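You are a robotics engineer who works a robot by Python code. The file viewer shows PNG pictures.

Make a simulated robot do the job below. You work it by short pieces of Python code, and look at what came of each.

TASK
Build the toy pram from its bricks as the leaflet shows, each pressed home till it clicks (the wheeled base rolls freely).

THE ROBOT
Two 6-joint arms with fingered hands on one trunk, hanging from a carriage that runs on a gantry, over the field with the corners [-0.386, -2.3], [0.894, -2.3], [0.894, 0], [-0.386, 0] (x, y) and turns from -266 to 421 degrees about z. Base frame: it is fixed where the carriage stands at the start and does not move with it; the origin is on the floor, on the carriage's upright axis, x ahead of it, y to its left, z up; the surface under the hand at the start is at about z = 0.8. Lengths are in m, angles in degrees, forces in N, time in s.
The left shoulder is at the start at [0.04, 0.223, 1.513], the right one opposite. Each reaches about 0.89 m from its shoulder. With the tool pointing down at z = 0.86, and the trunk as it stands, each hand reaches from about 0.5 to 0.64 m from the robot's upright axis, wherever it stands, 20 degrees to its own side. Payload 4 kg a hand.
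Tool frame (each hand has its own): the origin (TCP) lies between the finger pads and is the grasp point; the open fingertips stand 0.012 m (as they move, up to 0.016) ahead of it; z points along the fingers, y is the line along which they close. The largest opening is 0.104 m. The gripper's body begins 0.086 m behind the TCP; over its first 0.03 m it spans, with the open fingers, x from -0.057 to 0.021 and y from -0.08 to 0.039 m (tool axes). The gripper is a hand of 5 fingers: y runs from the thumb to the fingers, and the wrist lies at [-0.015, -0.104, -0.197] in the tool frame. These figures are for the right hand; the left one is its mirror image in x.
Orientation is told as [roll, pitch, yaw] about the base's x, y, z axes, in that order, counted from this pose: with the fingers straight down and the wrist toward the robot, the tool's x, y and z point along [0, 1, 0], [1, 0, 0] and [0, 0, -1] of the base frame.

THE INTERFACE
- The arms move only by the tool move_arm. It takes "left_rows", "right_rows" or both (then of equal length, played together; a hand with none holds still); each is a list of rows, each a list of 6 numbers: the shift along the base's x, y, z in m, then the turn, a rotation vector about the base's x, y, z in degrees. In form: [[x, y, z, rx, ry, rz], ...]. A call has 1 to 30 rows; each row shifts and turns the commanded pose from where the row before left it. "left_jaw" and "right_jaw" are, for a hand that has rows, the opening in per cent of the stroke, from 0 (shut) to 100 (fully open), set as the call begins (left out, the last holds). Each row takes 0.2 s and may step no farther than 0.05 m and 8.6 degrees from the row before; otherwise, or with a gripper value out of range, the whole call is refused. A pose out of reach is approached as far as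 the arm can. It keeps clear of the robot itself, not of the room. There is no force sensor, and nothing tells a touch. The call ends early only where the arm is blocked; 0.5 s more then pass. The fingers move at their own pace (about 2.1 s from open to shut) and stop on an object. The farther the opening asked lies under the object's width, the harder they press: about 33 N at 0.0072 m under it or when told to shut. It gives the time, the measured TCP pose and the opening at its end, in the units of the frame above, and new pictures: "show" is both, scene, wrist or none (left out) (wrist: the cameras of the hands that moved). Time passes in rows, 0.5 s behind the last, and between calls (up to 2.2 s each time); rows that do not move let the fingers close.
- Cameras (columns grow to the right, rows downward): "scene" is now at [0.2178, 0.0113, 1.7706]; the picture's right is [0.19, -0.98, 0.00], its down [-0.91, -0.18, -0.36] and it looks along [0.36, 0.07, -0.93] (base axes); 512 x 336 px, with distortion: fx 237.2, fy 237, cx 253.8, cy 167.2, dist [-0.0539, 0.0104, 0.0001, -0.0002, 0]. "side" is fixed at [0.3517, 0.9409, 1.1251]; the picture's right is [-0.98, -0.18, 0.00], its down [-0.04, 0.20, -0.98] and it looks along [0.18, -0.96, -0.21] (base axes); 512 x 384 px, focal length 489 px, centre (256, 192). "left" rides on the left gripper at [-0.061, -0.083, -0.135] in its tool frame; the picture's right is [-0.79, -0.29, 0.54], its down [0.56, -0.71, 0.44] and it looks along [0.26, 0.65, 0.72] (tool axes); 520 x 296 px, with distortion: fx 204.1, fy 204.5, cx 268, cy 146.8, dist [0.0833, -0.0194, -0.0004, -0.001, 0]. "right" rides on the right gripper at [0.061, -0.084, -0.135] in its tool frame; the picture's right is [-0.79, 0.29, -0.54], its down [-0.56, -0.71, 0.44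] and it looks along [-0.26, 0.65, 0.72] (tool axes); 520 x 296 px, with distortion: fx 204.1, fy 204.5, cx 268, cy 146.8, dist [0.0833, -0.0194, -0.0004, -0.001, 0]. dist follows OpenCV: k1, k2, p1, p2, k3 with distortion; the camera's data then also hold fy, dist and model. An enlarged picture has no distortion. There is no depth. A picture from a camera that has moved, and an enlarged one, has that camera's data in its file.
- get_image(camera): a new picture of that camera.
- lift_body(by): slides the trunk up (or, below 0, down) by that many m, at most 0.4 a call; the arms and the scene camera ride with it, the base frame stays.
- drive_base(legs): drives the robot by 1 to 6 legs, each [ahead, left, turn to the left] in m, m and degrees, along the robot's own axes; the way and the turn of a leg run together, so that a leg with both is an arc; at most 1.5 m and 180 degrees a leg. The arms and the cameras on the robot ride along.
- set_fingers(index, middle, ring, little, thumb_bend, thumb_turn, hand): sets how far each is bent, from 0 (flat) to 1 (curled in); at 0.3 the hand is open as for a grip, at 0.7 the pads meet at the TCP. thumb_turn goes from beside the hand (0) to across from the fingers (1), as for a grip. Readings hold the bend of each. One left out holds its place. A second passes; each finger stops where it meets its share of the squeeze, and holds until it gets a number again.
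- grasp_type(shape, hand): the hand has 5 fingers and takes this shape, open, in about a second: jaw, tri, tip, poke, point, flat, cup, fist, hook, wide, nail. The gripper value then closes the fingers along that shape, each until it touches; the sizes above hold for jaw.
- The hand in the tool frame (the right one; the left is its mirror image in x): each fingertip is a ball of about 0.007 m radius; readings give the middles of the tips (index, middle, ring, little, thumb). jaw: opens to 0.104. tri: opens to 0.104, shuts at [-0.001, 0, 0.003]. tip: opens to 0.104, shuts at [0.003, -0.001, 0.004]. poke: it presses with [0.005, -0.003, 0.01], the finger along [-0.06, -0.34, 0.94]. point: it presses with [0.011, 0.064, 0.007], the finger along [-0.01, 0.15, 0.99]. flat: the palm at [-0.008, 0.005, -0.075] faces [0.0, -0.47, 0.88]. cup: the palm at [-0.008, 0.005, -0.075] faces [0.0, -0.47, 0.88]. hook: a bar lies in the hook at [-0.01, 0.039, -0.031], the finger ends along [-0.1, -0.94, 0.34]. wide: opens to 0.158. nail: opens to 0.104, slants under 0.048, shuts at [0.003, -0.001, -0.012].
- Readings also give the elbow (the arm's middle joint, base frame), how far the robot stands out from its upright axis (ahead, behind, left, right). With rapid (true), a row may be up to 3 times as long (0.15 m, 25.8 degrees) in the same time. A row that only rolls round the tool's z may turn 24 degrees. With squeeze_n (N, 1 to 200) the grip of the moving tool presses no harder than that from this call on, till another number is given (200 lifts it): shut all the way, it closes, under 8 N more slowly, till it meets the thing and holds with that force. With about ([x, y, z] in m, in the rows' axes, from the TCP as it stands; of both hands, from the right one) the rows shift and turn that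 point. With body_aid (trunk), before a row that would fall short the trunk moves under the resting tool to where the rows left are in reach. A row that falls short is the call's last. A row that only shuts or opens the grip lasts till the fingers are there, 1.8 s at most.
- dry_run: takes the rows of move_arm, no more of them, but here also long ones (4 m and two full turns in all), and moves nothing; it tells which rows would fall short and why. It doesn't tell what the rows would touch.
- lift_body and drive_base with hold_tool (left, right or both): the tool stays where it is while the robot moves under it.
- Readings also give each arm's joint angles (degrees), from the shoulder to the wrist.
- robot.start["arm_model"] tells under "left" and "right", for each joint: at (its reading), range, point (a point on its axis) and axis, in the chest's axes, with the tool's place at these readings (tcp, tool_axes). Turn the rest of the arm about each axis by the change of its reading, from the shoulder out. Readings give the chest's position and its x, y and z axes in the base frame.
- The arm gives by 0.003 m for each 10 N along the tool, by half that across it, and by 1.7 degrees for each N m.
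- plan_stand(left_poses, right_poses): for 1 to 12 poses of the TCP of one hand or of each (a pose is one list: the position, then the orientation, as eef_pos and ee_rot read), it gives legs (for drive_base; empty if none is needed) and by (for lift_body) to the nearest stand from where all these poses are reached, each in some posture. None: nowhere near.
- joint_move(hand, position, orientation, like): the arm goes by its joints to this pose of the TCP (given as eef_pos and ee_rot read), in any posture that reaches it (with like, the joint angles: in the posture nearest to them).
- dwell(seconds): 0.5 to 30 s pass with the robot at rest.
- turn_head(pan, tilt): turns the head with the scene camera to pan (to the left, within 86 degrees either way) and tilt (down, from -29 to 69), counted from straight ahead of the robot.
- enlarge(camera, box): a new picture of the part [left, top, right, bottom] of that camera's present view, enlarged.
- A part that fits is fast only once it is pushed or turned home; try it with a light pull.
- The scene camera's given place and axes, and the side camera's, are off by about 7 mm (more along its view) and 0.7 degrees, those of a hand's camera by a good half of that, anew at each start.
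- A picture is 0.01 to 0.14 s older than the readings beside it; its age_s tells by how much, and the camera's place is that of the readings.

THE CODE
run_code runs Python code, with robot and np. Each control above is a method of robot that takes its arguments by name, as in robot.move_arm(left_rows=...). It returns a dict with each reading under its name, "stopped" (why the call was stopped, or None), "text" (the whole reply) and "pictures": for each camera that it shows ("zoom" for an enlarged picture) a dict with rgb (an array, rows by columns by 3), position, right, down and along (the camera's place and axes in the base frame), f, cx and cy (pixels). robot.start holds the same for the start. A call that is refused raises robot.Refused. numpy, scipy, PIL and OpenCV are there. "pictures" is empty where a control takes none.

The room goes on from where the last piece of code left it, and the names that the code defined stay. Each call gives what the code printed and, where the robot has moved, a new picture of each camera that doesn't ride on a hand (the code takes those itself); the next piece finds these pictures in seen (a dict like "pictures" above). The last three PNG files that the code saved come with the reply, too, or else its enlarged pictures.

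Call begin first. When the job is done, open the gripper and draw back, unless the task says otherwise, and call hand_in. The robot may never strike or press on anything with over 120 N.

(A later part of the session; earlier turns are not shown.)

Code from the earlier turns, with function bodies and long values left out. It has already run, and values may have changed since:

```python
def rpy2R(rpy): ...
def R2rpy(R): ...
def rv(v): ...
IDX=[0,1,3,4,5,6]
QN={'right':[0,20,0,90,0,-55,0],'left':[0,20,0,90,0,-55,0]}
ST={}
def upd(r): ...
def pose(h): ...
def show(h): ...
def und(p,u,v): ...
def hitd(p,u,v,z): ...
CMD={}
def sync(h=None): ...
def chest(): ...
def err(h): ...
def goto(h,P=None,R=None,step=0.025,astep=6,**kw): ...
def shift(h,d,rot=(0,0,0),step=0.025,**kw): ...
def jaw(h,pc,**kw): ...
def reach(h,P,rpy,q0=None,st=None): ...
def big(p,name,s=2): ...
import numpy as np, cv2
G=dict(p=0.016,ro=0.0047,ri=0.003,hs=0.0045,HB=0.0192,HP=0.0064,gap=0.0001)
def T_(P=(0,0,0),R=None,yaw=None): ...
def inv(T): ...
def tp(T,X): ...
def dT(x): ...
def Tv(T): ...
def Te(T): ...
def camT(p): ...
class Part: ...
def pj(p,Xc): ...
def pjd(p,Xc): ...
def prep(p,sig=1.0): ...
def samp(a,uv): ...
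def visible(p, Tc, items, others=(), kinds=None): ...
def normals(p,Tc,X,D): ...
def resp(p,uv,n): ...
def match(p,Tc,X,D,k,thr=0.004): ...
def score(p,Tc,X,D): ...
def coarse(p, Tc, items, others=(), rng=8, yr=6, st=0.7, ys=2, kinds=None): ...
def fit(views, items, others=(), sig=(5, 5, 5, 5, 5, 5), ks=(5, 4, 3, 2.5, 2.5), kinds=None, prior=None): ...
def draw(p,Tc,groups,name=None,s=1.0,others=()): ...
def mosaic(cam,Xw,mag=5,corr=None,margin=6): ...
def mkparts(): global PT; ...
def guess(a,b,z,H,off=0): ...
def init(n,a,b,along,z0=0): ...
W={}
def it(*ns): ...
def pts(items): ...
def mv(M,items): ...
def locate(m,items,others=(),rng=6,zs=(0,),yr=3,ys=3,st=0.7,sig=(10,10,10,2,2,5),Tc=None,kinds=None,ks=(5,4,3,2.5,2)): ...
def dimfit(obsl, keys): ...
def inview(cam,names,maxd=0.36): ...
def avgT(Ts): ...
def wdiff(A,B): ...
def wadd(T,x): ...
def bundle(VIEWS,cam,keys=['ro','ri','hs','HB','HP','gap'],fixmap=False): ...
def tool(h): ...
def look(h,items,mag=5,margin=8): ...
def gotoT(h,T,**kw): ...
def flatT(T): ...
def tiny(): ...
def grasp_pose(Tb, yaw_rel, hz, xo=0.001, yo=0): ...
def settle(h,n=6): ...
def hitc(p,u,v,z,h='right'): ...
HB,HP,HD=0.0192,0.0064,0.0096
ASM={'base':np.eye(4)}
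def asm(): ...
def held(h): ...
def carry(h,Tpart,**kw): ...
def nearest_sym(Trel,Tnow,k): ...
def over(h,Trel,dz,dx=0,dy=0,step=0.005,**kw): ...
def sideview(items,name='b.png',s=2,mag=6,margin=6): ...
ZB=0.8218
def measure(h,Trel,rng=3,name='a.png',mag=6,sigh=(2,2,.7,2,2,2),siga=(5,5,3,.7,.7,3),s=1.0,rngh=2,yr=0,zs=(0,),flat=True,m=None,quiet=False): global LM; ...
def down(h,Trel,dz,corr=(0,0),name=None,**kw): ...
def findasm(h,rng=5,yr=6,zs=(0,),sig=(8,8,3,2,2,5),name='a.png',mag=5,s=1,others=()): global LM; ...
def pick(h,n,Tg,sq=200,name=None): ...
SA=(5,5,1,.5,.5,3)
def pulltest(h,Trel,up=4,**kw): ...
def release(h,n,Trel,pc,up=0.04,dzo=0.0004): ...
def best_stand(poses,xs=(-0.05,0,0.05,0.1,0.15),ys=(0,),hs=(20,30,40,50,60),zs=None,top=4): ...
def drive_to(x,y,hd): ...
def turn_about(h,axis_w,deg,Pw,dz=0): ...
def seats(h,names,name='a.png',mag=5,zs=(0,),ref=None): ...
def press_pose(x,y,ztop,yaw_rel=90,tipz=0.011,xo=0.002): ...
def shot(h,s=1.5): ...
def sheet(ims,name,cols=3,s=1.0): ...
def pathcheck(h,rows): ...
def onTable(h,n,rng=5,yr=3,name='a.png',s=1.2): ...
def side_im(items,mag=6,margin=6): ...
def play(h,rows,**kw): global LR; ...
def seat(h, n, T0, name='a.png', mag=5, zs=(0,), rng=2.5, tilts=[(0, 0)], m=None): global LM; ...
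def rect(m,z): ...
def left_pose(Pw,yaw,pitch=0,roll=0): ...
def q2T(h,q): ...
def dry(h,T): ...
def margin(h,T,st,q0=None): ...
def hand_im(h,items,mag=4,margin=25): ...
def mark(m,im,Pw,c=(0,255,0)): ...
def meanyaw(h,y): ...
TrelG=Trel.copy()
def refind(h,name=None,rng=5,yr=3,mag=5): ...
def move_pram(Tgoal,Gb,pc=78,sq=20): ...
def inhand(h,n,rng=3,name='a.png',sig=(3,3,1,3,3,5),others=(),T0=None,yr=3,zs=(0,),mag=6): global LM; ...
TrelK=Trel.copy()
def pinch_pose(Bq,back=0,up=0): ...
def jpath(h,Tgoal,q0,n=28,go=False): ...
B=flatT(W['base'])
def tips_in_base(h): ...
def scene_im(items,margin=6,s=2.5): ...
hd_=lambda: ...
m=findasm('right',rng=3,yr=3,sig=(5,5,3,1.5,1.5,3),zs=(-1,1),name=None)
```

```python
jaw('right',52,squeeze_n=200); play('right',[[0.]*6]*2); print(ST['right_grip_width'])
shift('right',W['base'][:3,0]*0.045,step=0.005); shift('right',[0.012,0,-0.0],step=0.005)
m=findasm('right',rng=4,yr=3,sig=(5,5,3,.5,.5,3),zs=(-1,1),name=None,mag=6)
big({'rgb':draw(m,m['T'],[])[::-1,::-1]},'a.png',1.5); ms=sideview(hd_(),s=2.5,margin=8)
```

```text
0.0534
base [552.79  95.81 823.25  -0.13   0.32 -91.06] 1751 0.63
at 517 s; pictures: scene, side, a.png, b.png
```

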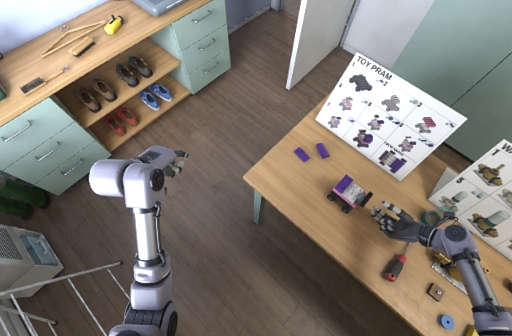

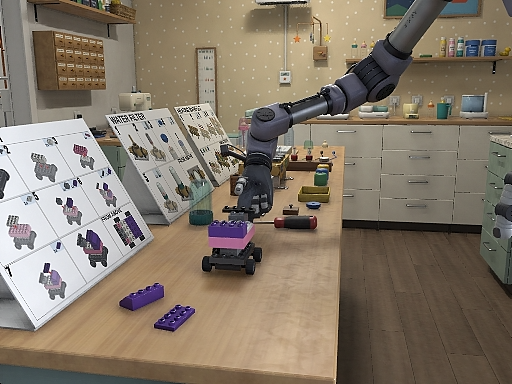

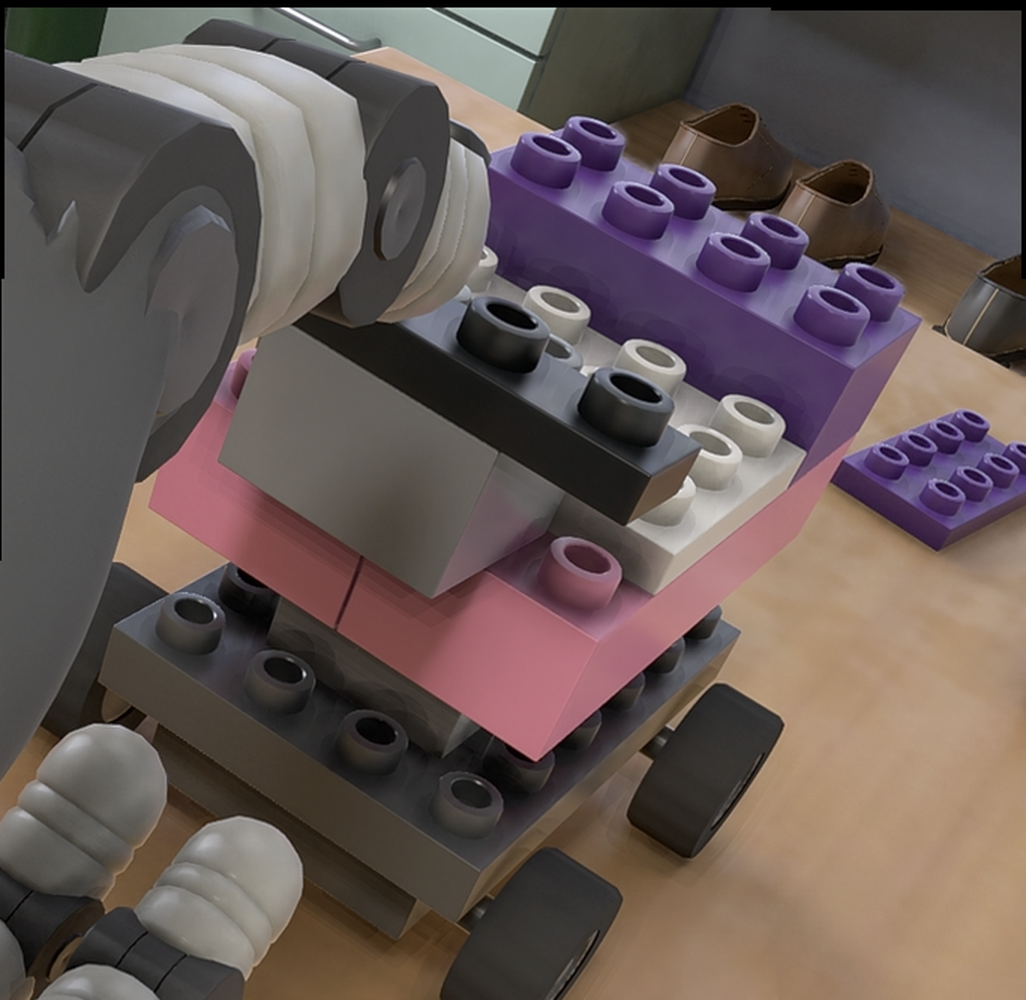

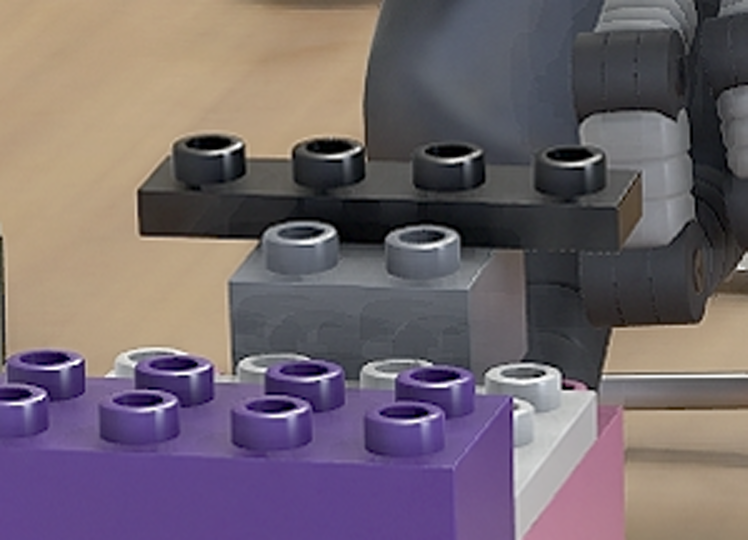

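```python
B=flatT(W['base']); B[2,3]=ZB
gotoT('right',pinch_pose(B,0.08,0.10),step=0.015)
rows=jpath('right',T_((0.555,-0.05,1.0),rpy2R([0,0,90])),[-16,71,0,110,89,-50,-38],go=True)
goto('right',(0.585,0.035,0.945),[0,0,85],right_jaw=76); print(settle('right',4))
d=seat('right','dg',TrelG,zs=(-2,0,2),name=None); d=seat('right','bk',TrelK,zs=(-2,0,2),m=LM,name=None); tiny()
TrS=T_((-0.032,0,HD+3*HB),yaw=180)
Tg=grasp_pose(W['sl'],90,0.0135,xo=0.003); Tp=grasp_pose(B@TrS,90,0.0135,xo=0.003); print(R2rpy(Tg[:3,:3]),R2rpy(Tp[:3,:3]))
QH=[20,20,0,80,60,-90,-110]
out=[]
for x in (0.05,0.1,0.15):
    for hd in (45,55,65):
        st=(x,0,1.393,hd); out.append((round(float(min([margin('right',T,st)[0] for T in (Tg,T_((0,0,0.13))@Tg)]+[margin('right',T,st,q0=QH)[0] for T in (Tp,T_((0,0,0.04))@Tp)])),1),st,margin('right',Tp,st,q0=QH)[1][IDX].round().tolist()))
for o in sorted(out,reverse=True)[:5]: print(o)
```

```text
[-31.  75.   0. 100. 127. -31. 102.] [-16.  71.   0. 110.  89. -50. -38.] box [ 0.4562 -0.235   0.9228] [0.6289 0.0116 1.197 ] max step 6.521189965920077
(array([ 0.42, -1.28,  0.  ,  0.38, -0.23, -0.  ]), array([0.52, 0.72, 0.75, 0.  , 0.  , 0.  ]))
base [552.88  94.39 822.64  -0.06  -0.12 -91.26] 0.74 
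 dg [-0.42  0.34  0.59 -0.52 -3.84  0.06] 163 0.86  corner gaps [(63, -15, 1.8), (32, -15, -0.3), (63, 16, 1.5), (32, 16, -0.6)]
base [552.86  94.3  822.6   -0.11  -0.27 -91.22] 0.88 
 bk [-1.88  0.54  0.66 -0.54 -2.81  0.09] 300 0.92  corner gaps [(62, 32, 0.7), (62, -31, 1.3), (46, 32, -0.0), (46, -31, 0.6)]
[ 0.      0.     63.8857] [  0.     0.   178.94]
(11.6, (0.1, 0, 1.393, 65), [-7.0, 39.0, 107.0, 76.0, -103.0, -96.0])
(10.5, (0.15, 0, 1.393, 65), [-10.0, 34.0, 115.0, 71.0, -105.0, -92.0])
(10.2, (0.05, 0, 1.393, 65), [-1.0, 41.0, 98.0, 78.0, -105.0, -102.0])
(-7.2, (0.1, 0, 1.393, 55), [4.0, 23.0, 102.0, 62.0, -115.0, -104.0])
(-7.5, (0.05, 0, 1.393, 55), [10.0, 25.0, 92.0, 62.0, -115.0, -110.0])
at 528 s; pictures: scene, side, a.png
```

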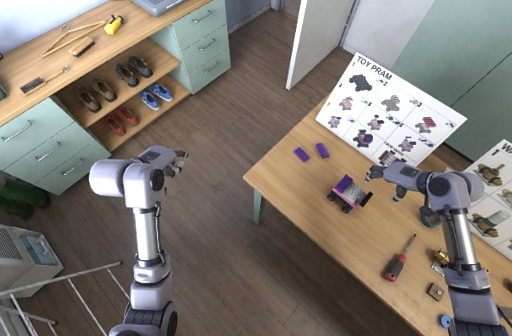

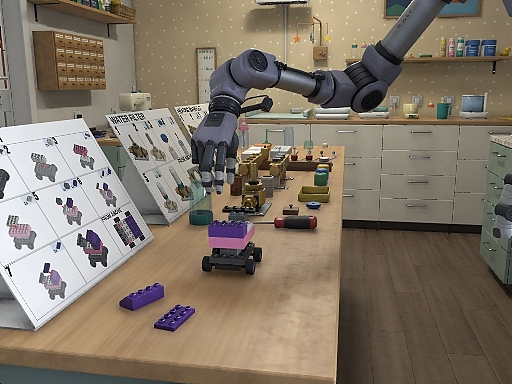

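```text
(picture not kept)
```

```python
B=flatT(W['base']); B[2,3]=ZB
Tq=press_pose(0.040+0.022,0,HD+3*HB+0.0044,yaw_rel=180,tipz=0.0105,xo=0.001)
Ph=tp(B,np.array([-0.0305,0,HD+3*HB+0.007]))
res=[]
for x in (-0.05,0.0,0.04):
    for hd in (10,14,18,22):
        st=(x,0,1.393,hd); mr=min(margin('right',T,st)[0] for T in (Tq,T_((0,0,0.04))@Tq))
        if mr<2: continue
        for yaw in (-55,-70,-85):
            for pitch in (0,-20):
                Tl=left_pose(Ph,yaw,pitch); ml,q=margin('left',Tl,st,q0=[20,0,0,60,40,-60,-80]); ml=min(ml,margin('left',T_((0,0,0.04))@Tl,st,q0=q)[0])
                res.append((round(float(min(mr,ml)),1),round(float(mr),1),round(float(ml),1),st,yaw,pitch,q[IDX].round().astype(int).tolist()))
for r_ in sorted(res,reverse=True)[:6]: print(r_)
```

```text
(8.5, 10.4, 8.5, (-0.05, 0, 1.393, 14), -55, -20, [34, -7, 52, 50, -67, -79])
(7.6, 7.6, 9.1, (0.0, 0, 1.393, 18), -70, -20, [43, -8, 36, 52, -77, -95])
(7.2, 7.2, 11.2, (-0.05, 0, 1.393, 10), -55, -20, [30, -3, 60, 52, -68, -75])
(7.2, 7.2, 9.7, (-0.05, 0, 1.393, 10), -70, 0, [46, -8, 41, 30, -78, -79])
(6.0, 10.4, 6.0, (-0.05, 0, 1.393, 14), -70, 0, [54, -12, 23, 31, -71, -83])
(5.9, 14.0, 5.9, (-0.05, 0, 1.393, 18), -55, -20, [39, -10, 43, 49, -65, -83])
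at 528 s; pictures: none, as the robot has not moved
```

```python
r=upd(robot.drive_base(legs=[[0,0,-28.7]],hold_tool='right')); sync(); print(chest()); show('left')
jaw('right',30); print(settle('right',4)); m=refind('right')
B=flatT(W['base']); B[2,3]=ZB; Ph=tp(B,np.array([-0.0305,0,HD+3*HB+0.007]))
TIPL=np.array(ST['left_fingertips'][0]); Tl=left_pose(Ph,-55,-20)
gotoT('left',T_((-0.04,0.06,0.07))@Tl,step=0.02,astep=5); gotoT('left',T_((0,0,0.03))@Tl,step=0.012); print(settle('left',4))
TIPL=np.array(ST['left_fingertips'][0]); Tl=left_pose(Ph,-55,-20); gotoT('left',T_((0,0,0.009))@Tl,step=0.006); print(err('left'))
Tq=press_pose(0.040+0.022,0,HD+3*HB+0.0044,yaw_rel=180,tipz=0.0105,xo=0.001)
gotoT('right',T_((0,0,0.03))@Tq,step=0.01); gotoT('right',T_((0,0,0.012))@Tq,step=0.005)
m=refind('right'); print(tips_in_base('right'))
sheet([mark(m,draw(m,m['T'],[]),[Ph+[0,0,0.009]]),side_im(asm(),margin=14)],'a.png',2,1.1)
```

```text
(array([-0.0493,  0.0007,  1.3947]), np.float64(13.94035452821372))
left [0.381  0.3459 1.0119] [-0.1, 0.1, -3.5] w 0.0961 q [10.7, -1.6, 0.0, 115.4, 8.9, -90.6, -14.7]
(array([ 0.05, -0.23,  0.02,  0.  ,  0.  , -0.03]), array([0.11, 0.08, 0.08, 0.  , 0.  , 0.04]))
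base [552.48  93.53 822.78  -0.09  -0.25 -91.11] 1771 0.88
(array([ 0.34, -0.25,  0.04, -0.11,  0.15, -0.07]), array([0.38, 0.43, 0.75, 0.  , 0.  , 0.  ]))
(array([-1.1,  2.1, -0.2]), array([-0.06, -0.27, -0.13]))
base [552.28  94.66 822.72  -0.3    0.25 -90.84] 1735 0.58
[[39.5 -9.5 41.6]
 [41.2  9.1 40.9]
 [85.1 -1.7 42.3]]
at 547 s; pictures: scene, side, a.png
```

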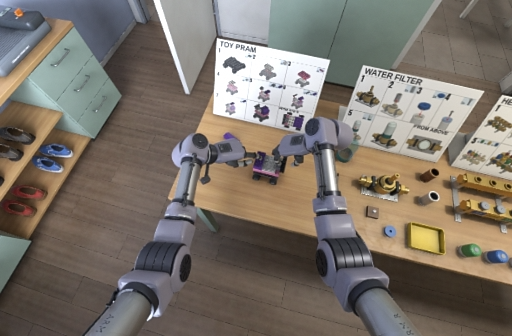

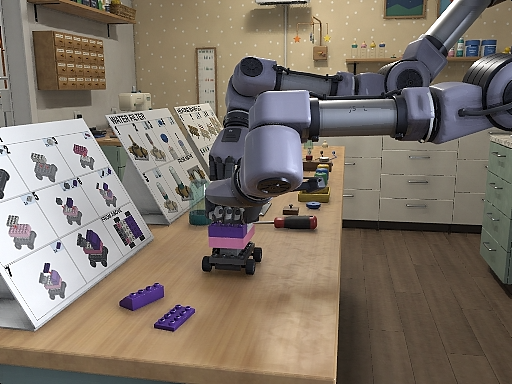

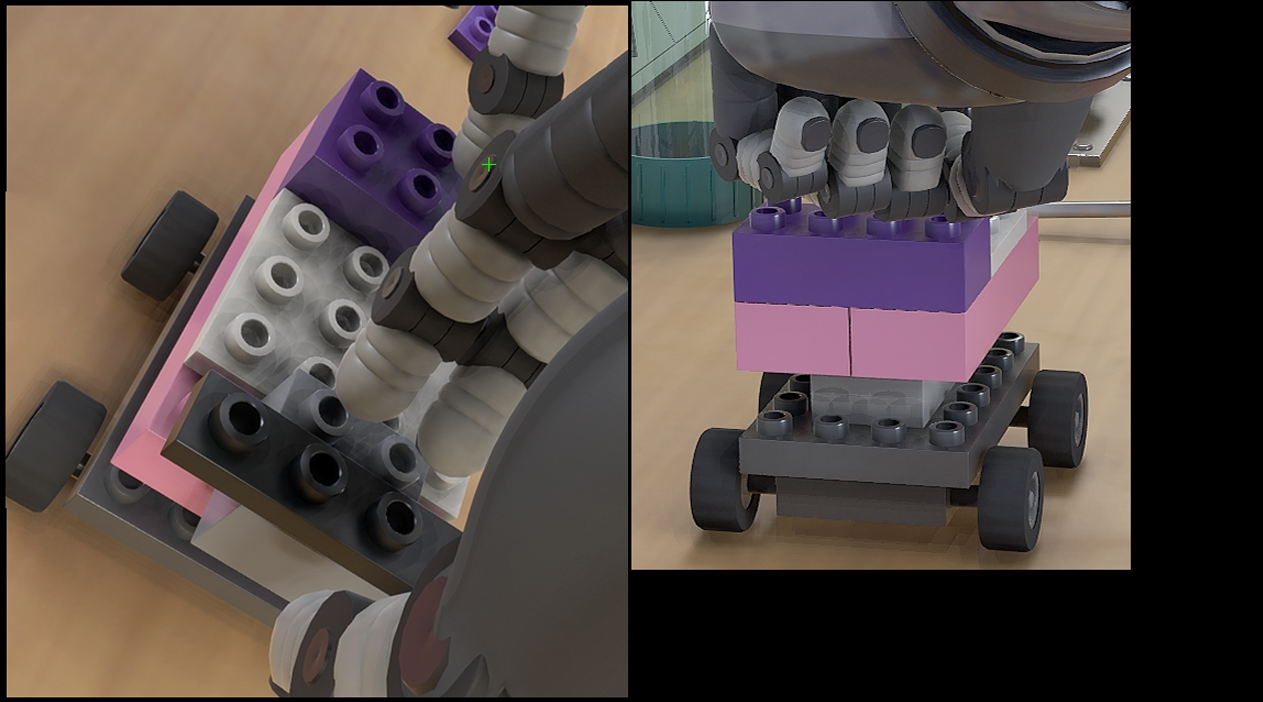

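```python
for dz in (3,0,-2):
    gotoT('left',T_((0,0,dz*1e-3))@Tl,step=0.002)
print(err('left'))
shift('right',W['base'][:3,0]*-0.0007+[0,0,-0.009],step=0.003)
def handle_state(h='right',name=None):
    T=flatT(W['base']); T[2,3]=ZB+(CMD[h][0][2]-pose(h)[0][2]); W['base']=T
    A=[(PT[k],W['base']@T) for k,T in ASM.items() if k not in('dg','bk')]; m=look(h,asm(),mag=5,margin=8)
    M,i=locate(m,A,hd_(),rng=4,yr=1.5,ys=1.5,zs=(-2,0,2),sig=(8,8,3,.6,.6,3),st=0.6,ks=(6,5,4,3,2.5,2)); W['base']=M@W['base']; A=mv(M,A); best=None
    for ty in (0,-1.7,-3.4):
        Mh=T_((0.032,0,HD+2*HB))@T_(R=rv([0,ty,0]))@T_((-0.032,0,-HD-2*HB)); H=[(PT['dg'],W['base']@Mh@T_((0,0,0.0003))@TrelG),(PT['bk'],W['base']@Mh@T_((0,0,0.0004))@TrelK)]
        M,j=locate(m,H,A,rng=1,yr=0,zs=(0,),sig=(.4,.4,1,2,4,1),st=0.5,ks=(5,4,3,2.5,2))
        if best is None or j['inl']>best[1]['inl']: best=(mv(M,H),j)
    H,j=best; ASM['dg']=inv(W['base'])@H[0][1]; ASM['bk']=inv(W['base'])@H[1][1]
    print('base',Te(W['base']),i['inl'],'handle',Te(inv(T_(TrelG[:3,3]))@ASM['dg']@inv(T_(R=TrelG[:3,:3]))),j['inl'],'err',err(h)[0])
    if name: draw(m,m['T'],[H,A],name,1)
for i in range(5):
    shift('right',[0,0,-0.002],step=0.002); handle_state(name='a.png' if i==4 else None)
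print(err('left'),tips_in_base('right'))
```

```text
(array([-0. ,  0.5,  1.1]), array([-0.22, -0.38, -0.03]))
base [552.02  90.4  820.94  -0.44   0.25 -90.72] 0.55 handle [ 0.25  0.03  1.45 -0.02 -3.78 -0.23] 0.56 err [-0.6  1.5  0.2]
base [551.36  91.18 819.38  -0.56   0.12 -90.74] 0.56 handle [ 0.34  0.11  0.93 -0.62 -0.93 -0.33] 0.56 err [0.3 1.2 1.4]
base [551.16  90.41 817.84  -0.54  -0.06 -90.77] 0.57 handle [ 0.23  0.08  0.41 -0.12 -0.15 -0.24] 0.57 err [1.  2.4 2.8]
base [549.61  90.48 815.46  -0.82  -0.24 -90.74] 0.57 handle [ 0.35  0.07  0.52 -0.04 -0.09 -0.17] 0.57 err [1.7 2.3 5.9]
base [549.35  89.45 814.54  -0.89  -0.27 -90.66] 0.59 handle [ 0.29  0.1   0.42 -0.07 -0.15 -0.18] 0.57 err [0.9 3.5 6.7]
(array([ 0.2, -0.3,  1. ]), array([-0.25, -0.52,  0.  ])) [[35.6 -7.3 31. ]
 [36.3 10.6 31.6]
 [79.9  0.2 30.8]]
at 555 s; pictures: scene, side, a.png
```

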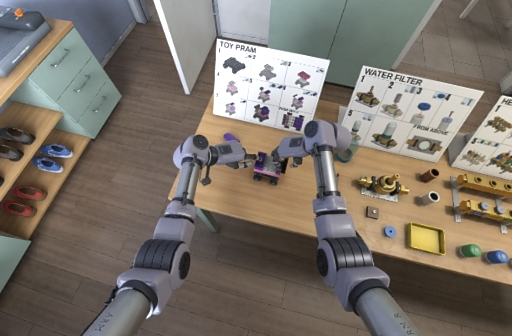

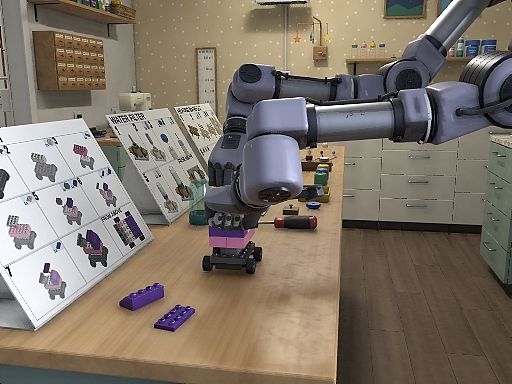

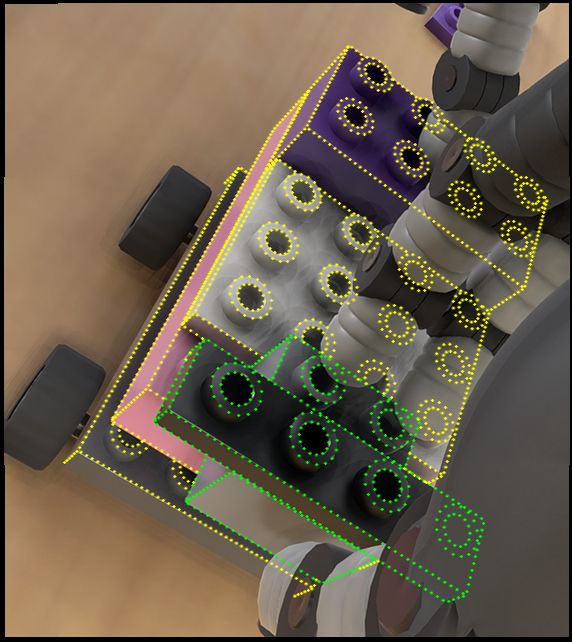

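```python
shift('right',[0,0,0.012],step=0.003); shift('right',[0,0,0.03],step=0.008,right_jaw=76)
shift('left',[0,0,0.012],step=0.003); shift('left',[-0.01,0.02,0.04],step=0.01); goto('left',(0.385,0.345,1.02),[0,0,-3],step=0.02,astep=5)
r=upd(robot.drive_base(legs=[[0,0,21]],hold_tool='right')); sync(); print(chest())
goto('right',(0.585,0.035,0.945),[0,0,85]); print(settle('right',4))
d=seat('right','dg',TrelG,zs=(-2,0,2),name=None); d=seat('right','bk',TrelK,zs=(-2,0,2),m=LM)
ms=sideview(hd_(),s=2.5,margin=8)
```

```text
(array([-0.051 ,  0.0005,  1.394 ]), np.float64(34.562524648881826))
(array([-0.62, -0.9 ,  1.85,  0.24, -0.12, -0.  ]), array([0.53, 0.35, 0.21, 0.05, 0.  , 0.  ]))
base [551.07  95.43 822.32  -0.22  -0.02 -89.58] 0.79 
 dg [ 0.03  0.11 -0.26 -0.44 -0.97 -0.06] 189 0.96  corner gaps [(64, -16, 0.1), (32, -16, -0.4), (64, 16, -0.1), (32, 16, -0.6)]
base [551.13  95.5  822.31  -0.17   0.04 -89.59] 0.8 
 bk [-0.15  0.25 -0.12 -0.05  0.04 -0.21] 300 0.92  corner gaps [(64, 32, -0.2), (64, -32, -0.1), (48, 32, -0.1), (48, -31, -0.1)]
at 570 s; pictures: scene, side, a.png, b.png
```

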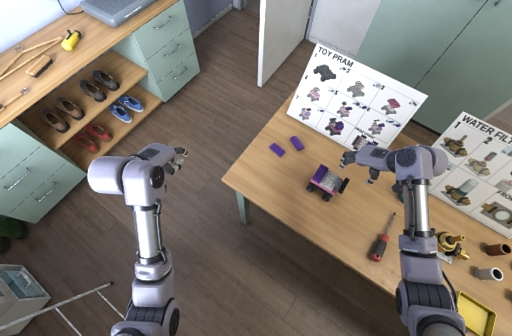

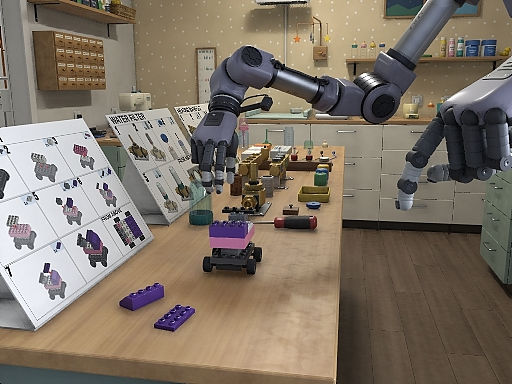

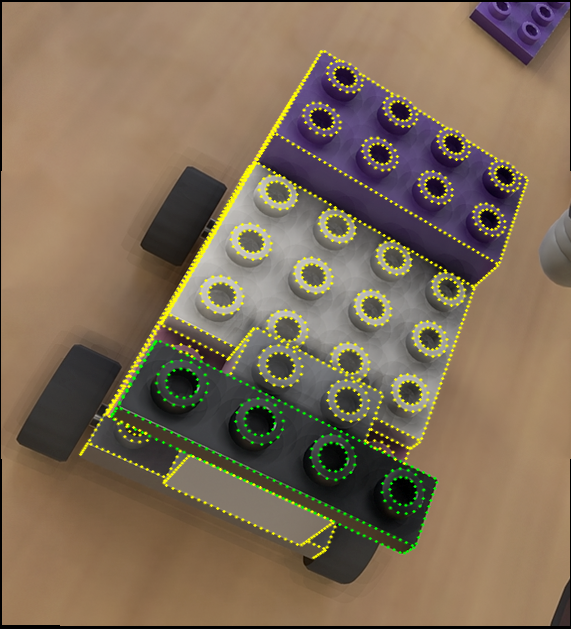

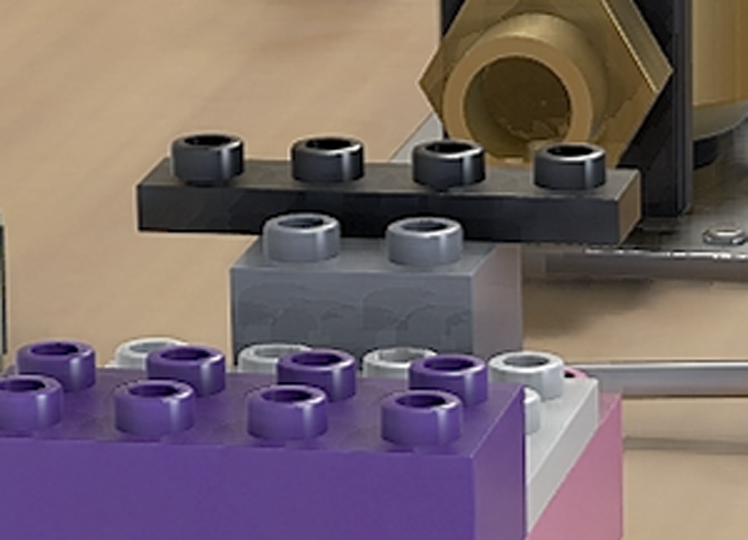

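```python
ASM['dg']=T_((0,0,0.0001))@TrelG; ASM['bk']=T_((0,0,0.0001))@TrelK
shift('right',[0,0,0.01])
r=upd(robot.drive_base(legs=[[0,0,33]])); sync(); drive_to(0.1,0,chest()[1])
Tg=grasp_pose(W['sl'],90,0.0135,xo=0.003)
gotoT('right',T_((0,0,0.10))@Tg); gotoT('right',T_((0,0,0.05))@Tg); print(settle('right',4)); show('right')
m=onTable('right','sl',rng=6)
```

```text
stand (array([ 0.0977, -0.0005,  1.3935]), np.float64(67.30697391420823)) [0.6147 0.374  0.9572] [0.0793 0.5553 1.0216]
(array([-1.48, -1.  , -0.74, -0.04, -0.09,  0.01]), array([0.58, 0.81, 0.48, 0.  , 0.  , 0.  ]))
right [0.655  0.269  0.8621] [-0.1, 0.0, 63.9] w 0.0775 q [-4.3, 23.1, 0.0, 96.0, 18.9, -54.5, 6.9]
sl [657.25 269.13 800.17  -0.02   0.03 -26.3 ] 402 0.72
at 580 s; pictures: scene, side, a.png
```

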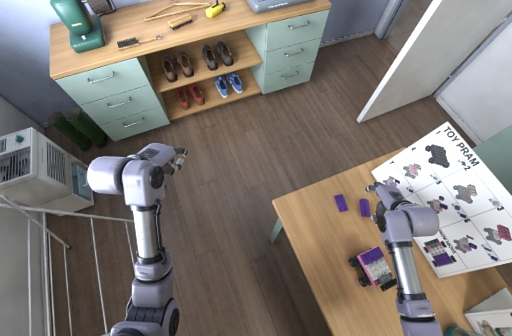

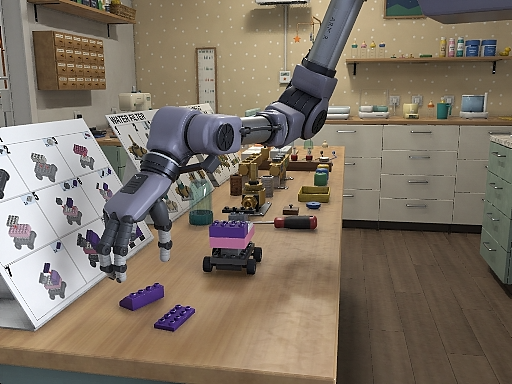

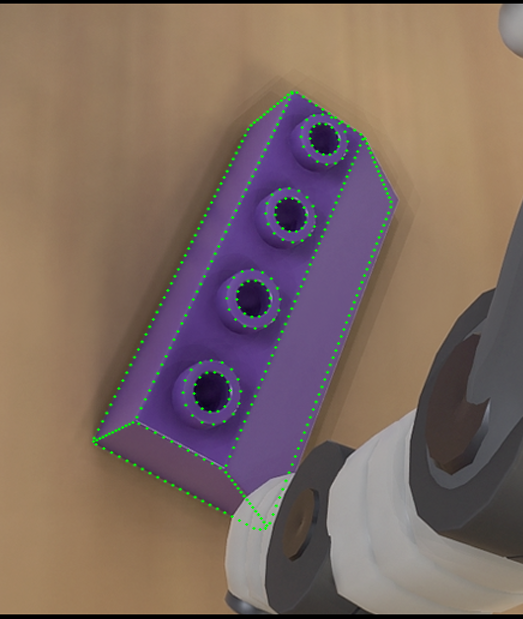

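```python
G['lip']=0.0062; PT['sl']=Part(2,4,G['HB'],slope=True)
m=onTable('right','sl',rng=2,name=None)
Tg=grasp_pose(W['sl'],90,0.014,xo=0.0025,yo=0.001); pick('right','sl',Tg,name='b.png')
shift('right',[0,0,0.135],step=0.015)
Trel=TrS.copy()
goto('right',(0.61,0.22,0.95),[0,0,150],step=0.015,astep=5)
over('right',Trel,40,dx=-5,step=0.015,astep=5); show('right')
d=measure('right',Trel,yr=3,rng=5,siga=SA,mag=5,zs=(-1.5,1.5))
```

```text
sl [657.26 269.08 800.26  -0.02  -0.01 -26.32] 402 0.81
right [0.6565 0.2724 0.8153] [-0.1, 0.0, 63.9] w 0.0488 q [-2.0, 19.9, 0.0, 86.2, 18.3, -47.4, 2.7]
[[0.0088, 0.0368, 0.0044], [-0.0104, 0.037, 0.0046], [-0.027, -0.0058, -0.0641], [-0.0424, -0.0076, -0.0695], [-0.0013, -0.0355, 0.0029]]
sl [658.41 269.48 800.4   -0.3   -0.86 -25.78] in tool [ -0.14  -3.35 -13.86  -0.3   -0.86 -89.46] {'n': 399, 'inl': 0.61, 'med': 0.41, 'sd': array([0.12, 0.27, 0.3 , 0.22, 0.15, 0.1 ])}
right [0.5516 0.1315 0.943 ] [0.7, -0.5, 179.8] w 0.0489 q [-9.7, 49.2, 0.0, 113.1, 86.3, -98.1, -90.2]
  held [  0.31  -2.89 -14.51  -0.06  -0.81 -90.45] 0.78  base [551.41  94.65 822.58  -0.34   0.   -89.57] 0.89
OFFSET [-5.31 -1.04 39.11 -0.05 -0.   -1.02]  arm err [ 0.5  2.2 -0.4] [ 0.12  0.04 -0.07]
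at 592 s; pictures: scene, side, b.png, a.png
```

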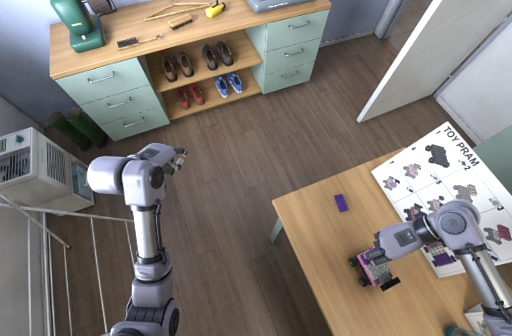

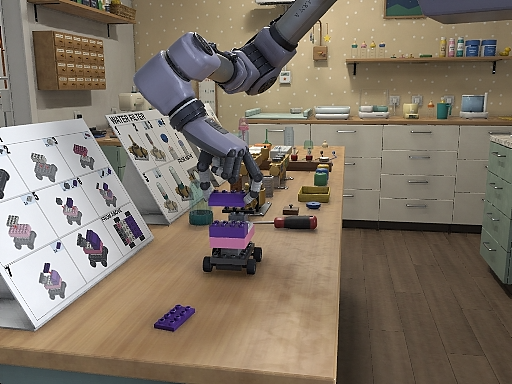

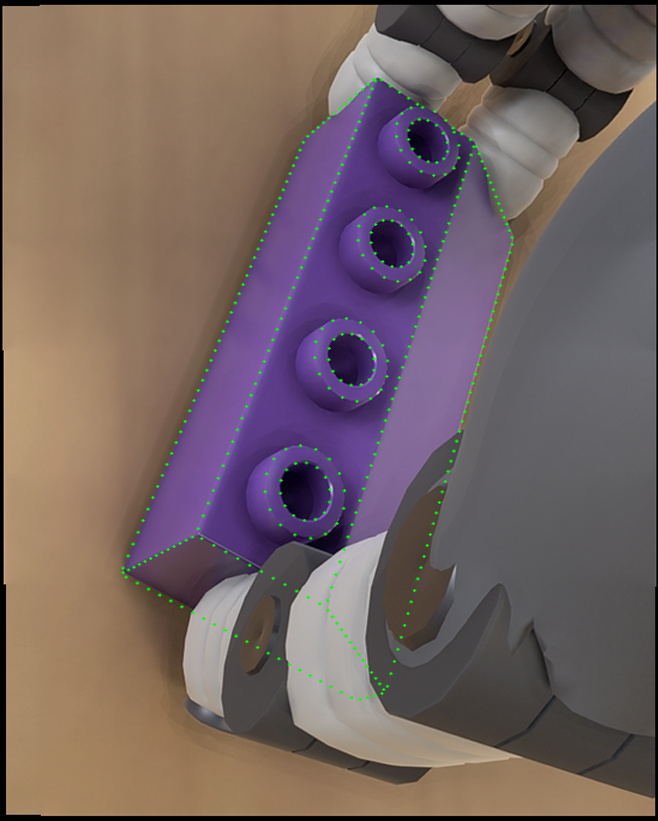

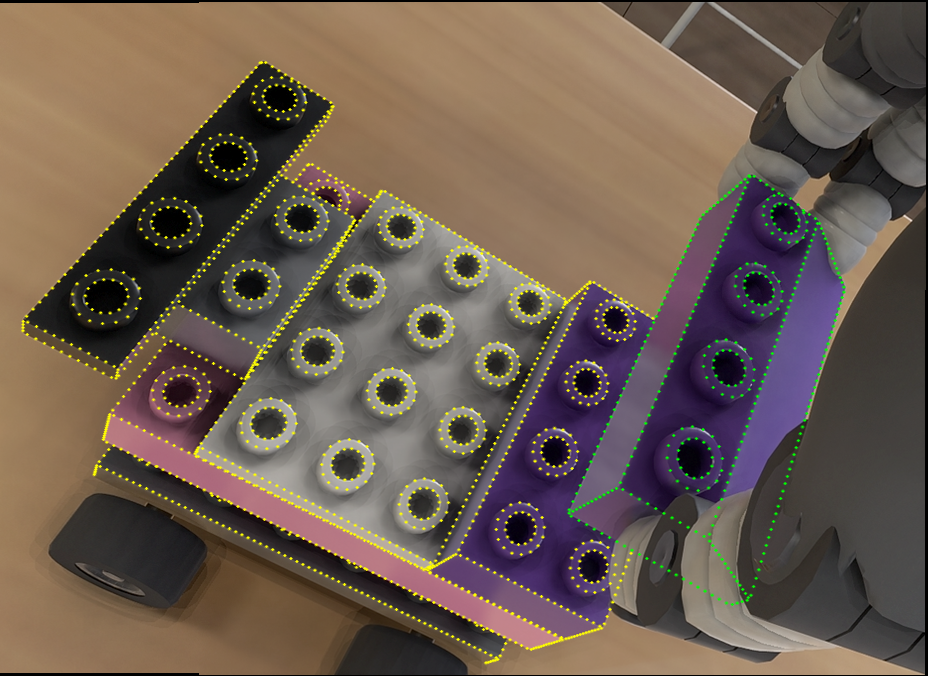

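```python
KW=dict(yr=1.5,siga=SA,mag=5,zs=(-1,1))
meanyaw('right',-90); over('right',Trel,9,step=0.006); d=measure('right',Trel,name=None,**KW)
meanyaw('right',-90); over('right',Trel,6); d=measure('right',Trel,name=None,**KW)
d=down('right',Trel,1.0,(-d[0]*.8,-d[1]*.8),**KW)
d=down('right',Trel,1.5,(-d[0]*.6,-d[1]*.6),**KW)
ms=sideview(asm()+held('right'),s=1.5)
```

```text
held [  0.4   -2.92 -14.66   0.01  -0.76 -90.44] 0.77  base [550.72  94.05 823.32  -0.25   0.04 -89.46] 0.86
OFFSET [-0.67  0.8   8.1  -0.17 -0.1  -0.54]  arm err [ 1.4  1.5 -1.4] [-0.09  0.19 -0.14]
  held [  0.4   -2.92 -14.64   0.01  -0.77 -90.44] 0.75  base [550.04  94.48 823.21  -0.43   0.27 -89.83] 0.84
OFFSET [ 0.14  0.24  6.01  0.19 -0.22 -0.08]  arm err [ 1.1  2.5 -1.9] [-0.18 -0.14  0.36]
  held [  0.37  -2.93 -14.61  -0.01  -0.79 -90.45] 0.76  base [549.44  94.91 822.16  -0.51   0.32 -89.87] 0.85
OFFSET [ 0.38  0.56  6.06  0.28 -0.25 -0.05]  arm err [ 1.7  2.2 -0.8] [-0.28 -0.14  0.36]
  held [  0.41  -2.91 -14.58   0.04  -0.86 -90.51] 0.76  base [549.34  94.88 822.61  -0.51   0.34 -89.83] 0.85
OFFSET [ 0.13  0.31  4.12  0.24 -0.2  -0.14]  arm err [ 2.8  1.7 -0.5] [-0.28 -0.14  0.36]
at 595 s; pictures: scene, side, b.png
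```

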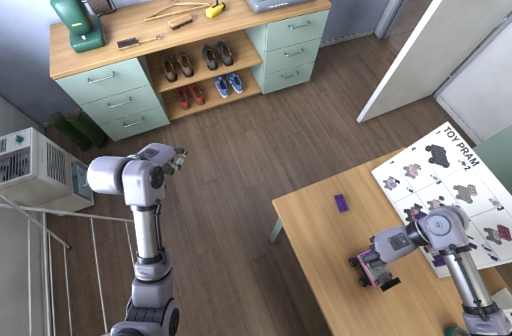

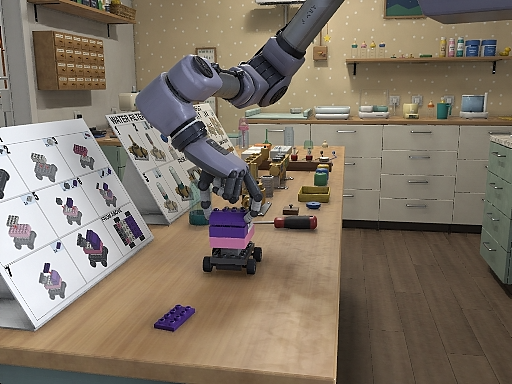

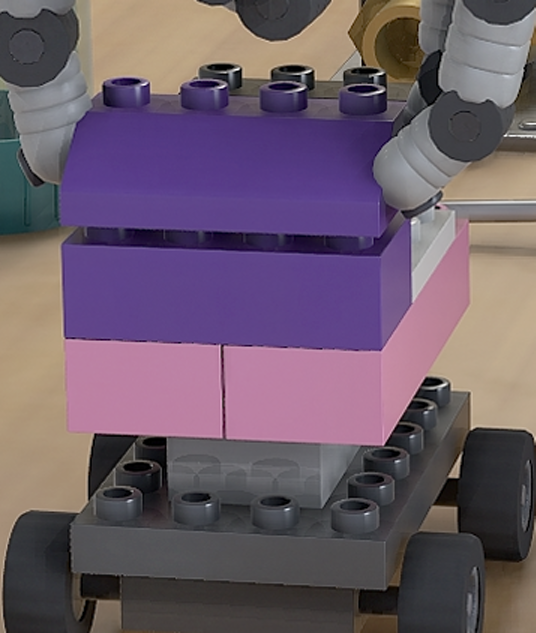

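```python
KP=dict(yr=1.5,mag=5,zs=(-1.5,0,1.5),siga=(5,5,3,.7,1.5,3),sigh=(2,2,1.5,2,2,2))
for k,dz in enumerate((1.5,2.5,2.5,2.5)):
    d=down('right',Trel,dz,(-0.1,-0.3) if k==0 else (0,0),**KP)
    if abs(Te(W['base'])[3:5]).max()>2.5 or abs(d[3:5]).max()>3: break
ms=sideview(asm()+held('right'),s=1.5)
```

```text
held [  0.29  -2.96 -14.48   0.01  -1.01 -90.51] 0.75  base [549.1   95.03 821.34  -0.57   0.36 -89.83] 0.85
OFFSET [ 0.11  0.3   3.99  0.33 -0.07 -0.13]  arm err [3.  2.1 0.8] [-0.28 -0.24  0.36]
  held [  0.07  -2.97 -14.01  -0.    -1.32 -90.53] 0.73  base [549.18  94.97 819.46  -0.6    0.27 -89.87] 0.84
OFFSET [ 0.14  0.38  3.88  0.37  0.33 -0.11]  arm err [1.5 2.6 2.4] [-0.18 -0.24  0.36]
  held [  0.21  -3.01 -13.64   0.    -1.54 -90.57] 0.79  base [549.09  94.88 817.65  -0.55   0.17 -89.92] 0.85
OFFSET [ 0.13  0.37  3.62  0.31  0.66 -0.11]  arm err [2.4 3.9 5.6] [-0.18 -0.14  0.46]
  held [  0.13  -3.38 -13.38   0.08  -2.33 -90.44] 0.79  base [549.43  95.03 816.03  -0.5    0.02 -89.82] 0.85
OFFSET [ 0.09  0.23  3.07  0.18  1.58 -0.07]  arm err [2.4 3.2 6.6] [-0.08 -0.14  0.46]
at 598 s; pictures: scene, side, b.png
```

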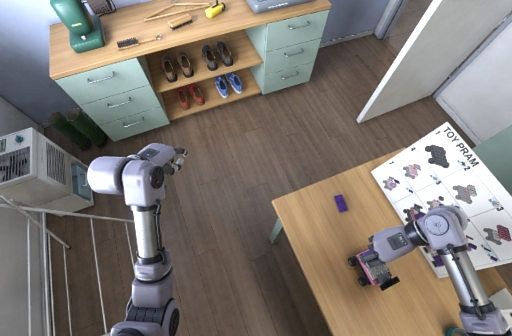

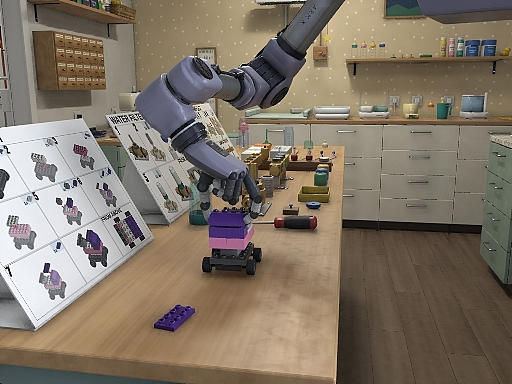

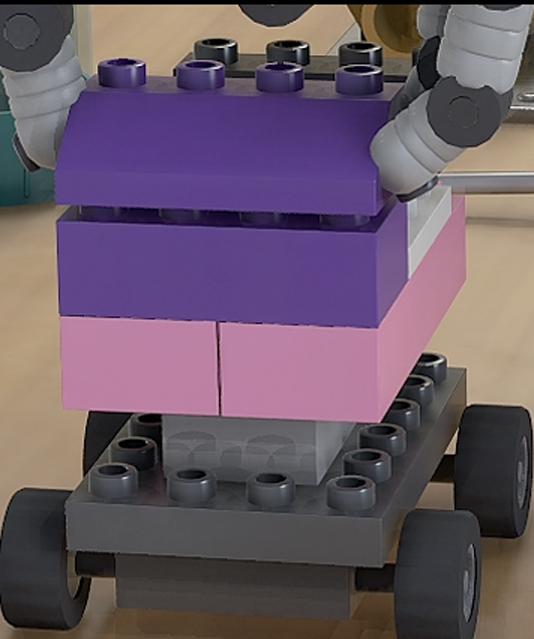

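```python
turn_about('right',W['base'][:3,1],-1.5,held('right')[0][1][:3,3]+[0,0,0.005],dz=0.5)
for k,dz in enumerate((1.5,2,2)):
    d=down('right',Trel,dz,**KP)
    if abs(Te(W['base'])[3:5]).max()>2.5 or abs(d[3:5]).max()>3.5: break
ms=sideview(asm()+held('right'),s=1.5)
```

```text
held [  0.26  -3.84 -13.38   0.11  -3.15 -89.94] 0.79  base [549.83  94.62 815.65  -0.36  -0.49 -89.38] 0.84
OFFSET [-0.04  0.13  1.73 -0.    1.42 -0.01]  arm err [1.  4.1 6.9] [0.52 0.06 0.35]
  held [  0.53  -3.94 -13.42   0.16  -2.71 -89.8 ] 0.79  base [549.81  94.58 814.97  -0.41  -0.46 -89.33] 0.83
OFFSET [-0.21 -0.14  0.34 -0.    0.95  0.08]  arm err [2.6 4.7 8. ] [0.52 0.06 0.35]
  held [  0.56  -3.79 -13.21   0.09  -1.88 -89.79] 0.8  base [549.66  94.46 813.44  -0.48  -0.45 -89.34] 0.82
OFFSET [-0.21 -0.11  0.09  0.13  0.11  0.1 ]  arm err [2.7 5.1 9.5] [ 0.42 -0.04  0.35]
at 601 s; pictures: scene, side, b.png
```

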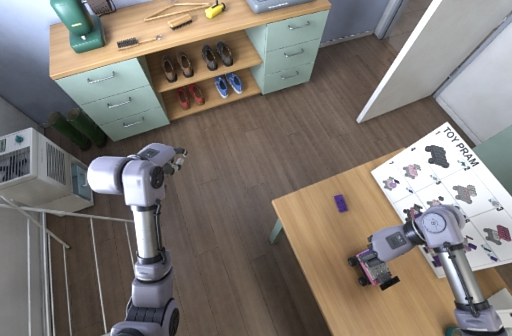

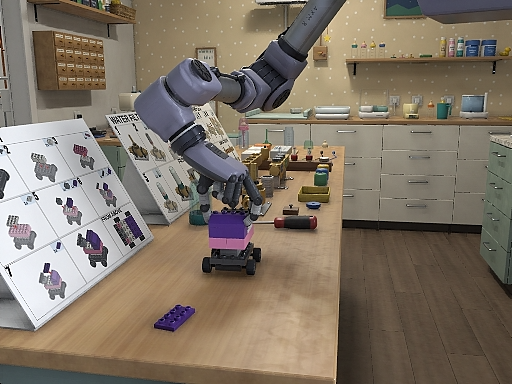

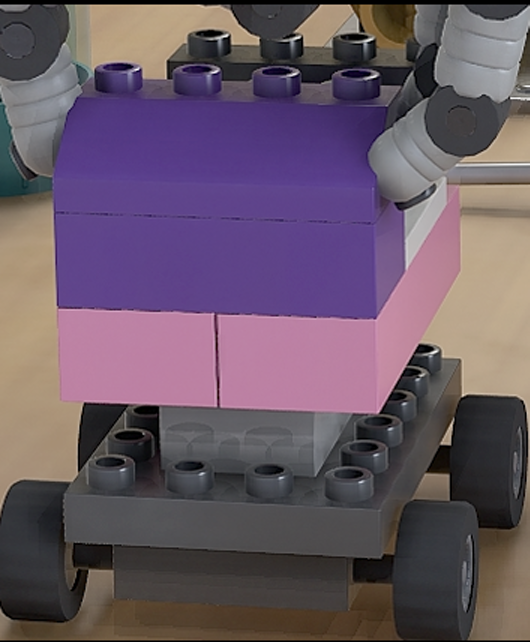

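```python
d=down('right',Trel,2,**KP)
turn_about('right',W['base'][:3,1],0.8,held('right')[0][1][:3,3]+[0,0,0.005],dz=-2); shift('right',[0,0,ZB-W['base'][2,3]-0.0025],step=0.003); print(err('right'))
TrelS=Trel.copy(); release('right','sl',Trel,76,dzo=0.0001)
goto('right',CMD['right'][0]+[0,0.02,0],[0,0,178])
d=seat('right','sl',TrelS,zs=(-2,0,2)); print(Te(W['pp']))
```

```text
held [  0.98  -3.75 -12.89   0.08  -1.78 -89.83] 0.78  base [549.38  94.39 811.85  -0.41  -0.47 -89.38] 0.82
OFFSET [-0.22 -0.18  0.02  0.07  0.03  0.09]  arm err [ 3.1  4.8 10.1] [0.62 0.06 0.45]
(array([3. , 4. , 2.1]), array([-0.08, -0.05,  0.45]))
base [550.32  96.09 822.66  -0.38   0.18 -89.16] 0.89 
 sl [-0.22 -0.16 -0.04 -0.03  0.17  0.11] 402 0.93  corner gaps [(-17, 32, -0.1), (-16, -32, -0.1), (-48, 32, -0.0), (-48, -32, 0.0)]
[586.59 320.68 799.76   0.     0.    -9.77]
at 607 s; pictures: scene, side, a.png
```

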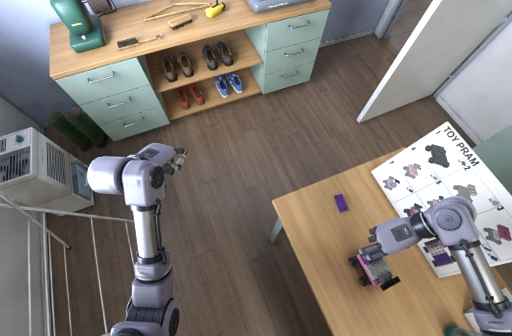

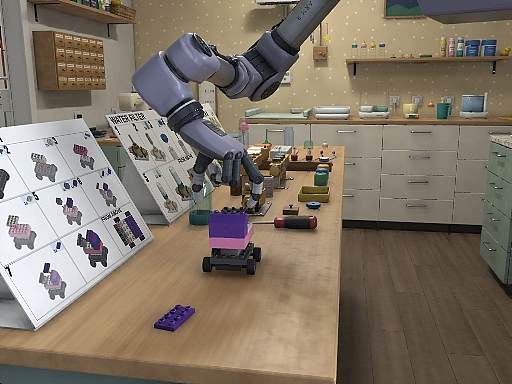

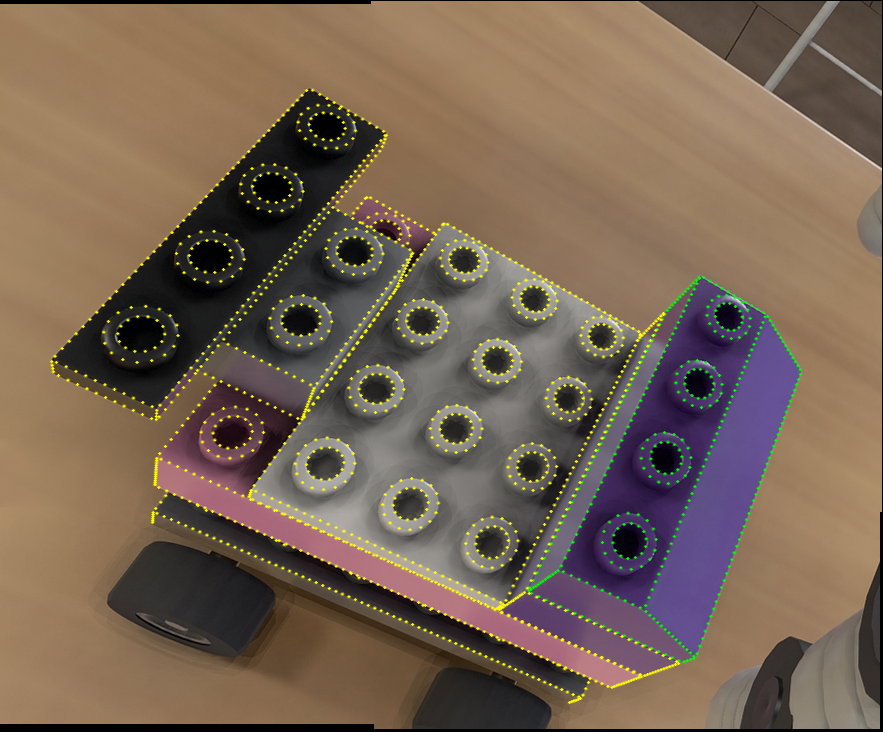

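```python
ASM['sl']=T_((0,0,0.0001))@TrelS
B=flatT(W['base']); B[2,3]=ZB; TrP=T_((-0.016,0,HD+4*HB)); c,hd=chest()
for yr_,q0 in ((180,QH),(0,QN['right'])):
    Tg=grasp_pose(W['pp'],yr_,0.0,xo=-0.0042,yo=0.001); print(yr_,margin('right',Tg,(*c,hd),q0=q0),margin('right',T_((0,0,0.14))@Tg,(*c,hd),q0=q0)[0])
Tp=grasp_pose(B@TrP,180,0.0)@T_(yaw=5); print(R2rpy(Tp[:3,:3]),margin('right',Tp,(*c,hd)),margin('right',T_((0,0,0.04))@Tp,(*c,hd)))
Tg=grasp_pose(W['pp'],180,0.0,xo=-0.0042,yo=0.001)
shift('right',[0,0,0.01]); goto('right',(0.58,0.30,0.95),[0,0,170]); upd(robot.grasp_type(shape='nail',hand='right'))
gotoT('right',T_((0,0,0.04))@Tg,right_jaw=39,step=0.015); play('right',[[0.]*6]*3); print(settle('right',4)); print(ST['right_grip_width'],[ST['right_fingertips'][k] for k in (0,1,4)])
m=onTable('right','pp',rng=6)
```

```text
180 (np.float64(21.312234074941806), array([  38.0919,   14.2375,    0.    ,   33.3122,   44.6499,  -90.4224, -120.4157])) 2.3888851983062978
0 (np.float64(6.4159951553855725), array([ 11.741 ,  -4.584 ,   0.    ,  64.0341, -42.9973, -72.2415,  90.0711])) 4.504291675700549
[ 0.    0.   85.84] (np.float64(17.034199529125125), array([-48.9658,  51.8603,   0.    , 125.8814,  21.081 , -32.2369,  19.863 ])) (np.float64(-2.8172190956409855), array([-61.1905,  72.8638,   0.    , 125.767 ,  -7.9213, -23.8686,  64.0804]))
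(array([ 0.83,  1.81, -0.08, -0.08,  0.14, -0.03]), array([0.11, 0.07, 0.23, 0.01, 0.04, 0.  ]))
0.0398 [[0.0078, 0.0253, -0.0116], [-0.0093, -0.004, -0.0473], [0.0002, -0.0282, -0.0134]]
pp [585.56 322.16 800.41   0.03  -0.07  -9.81] 453 0.79
at 616 s; pictures: scene, side, a.png
```

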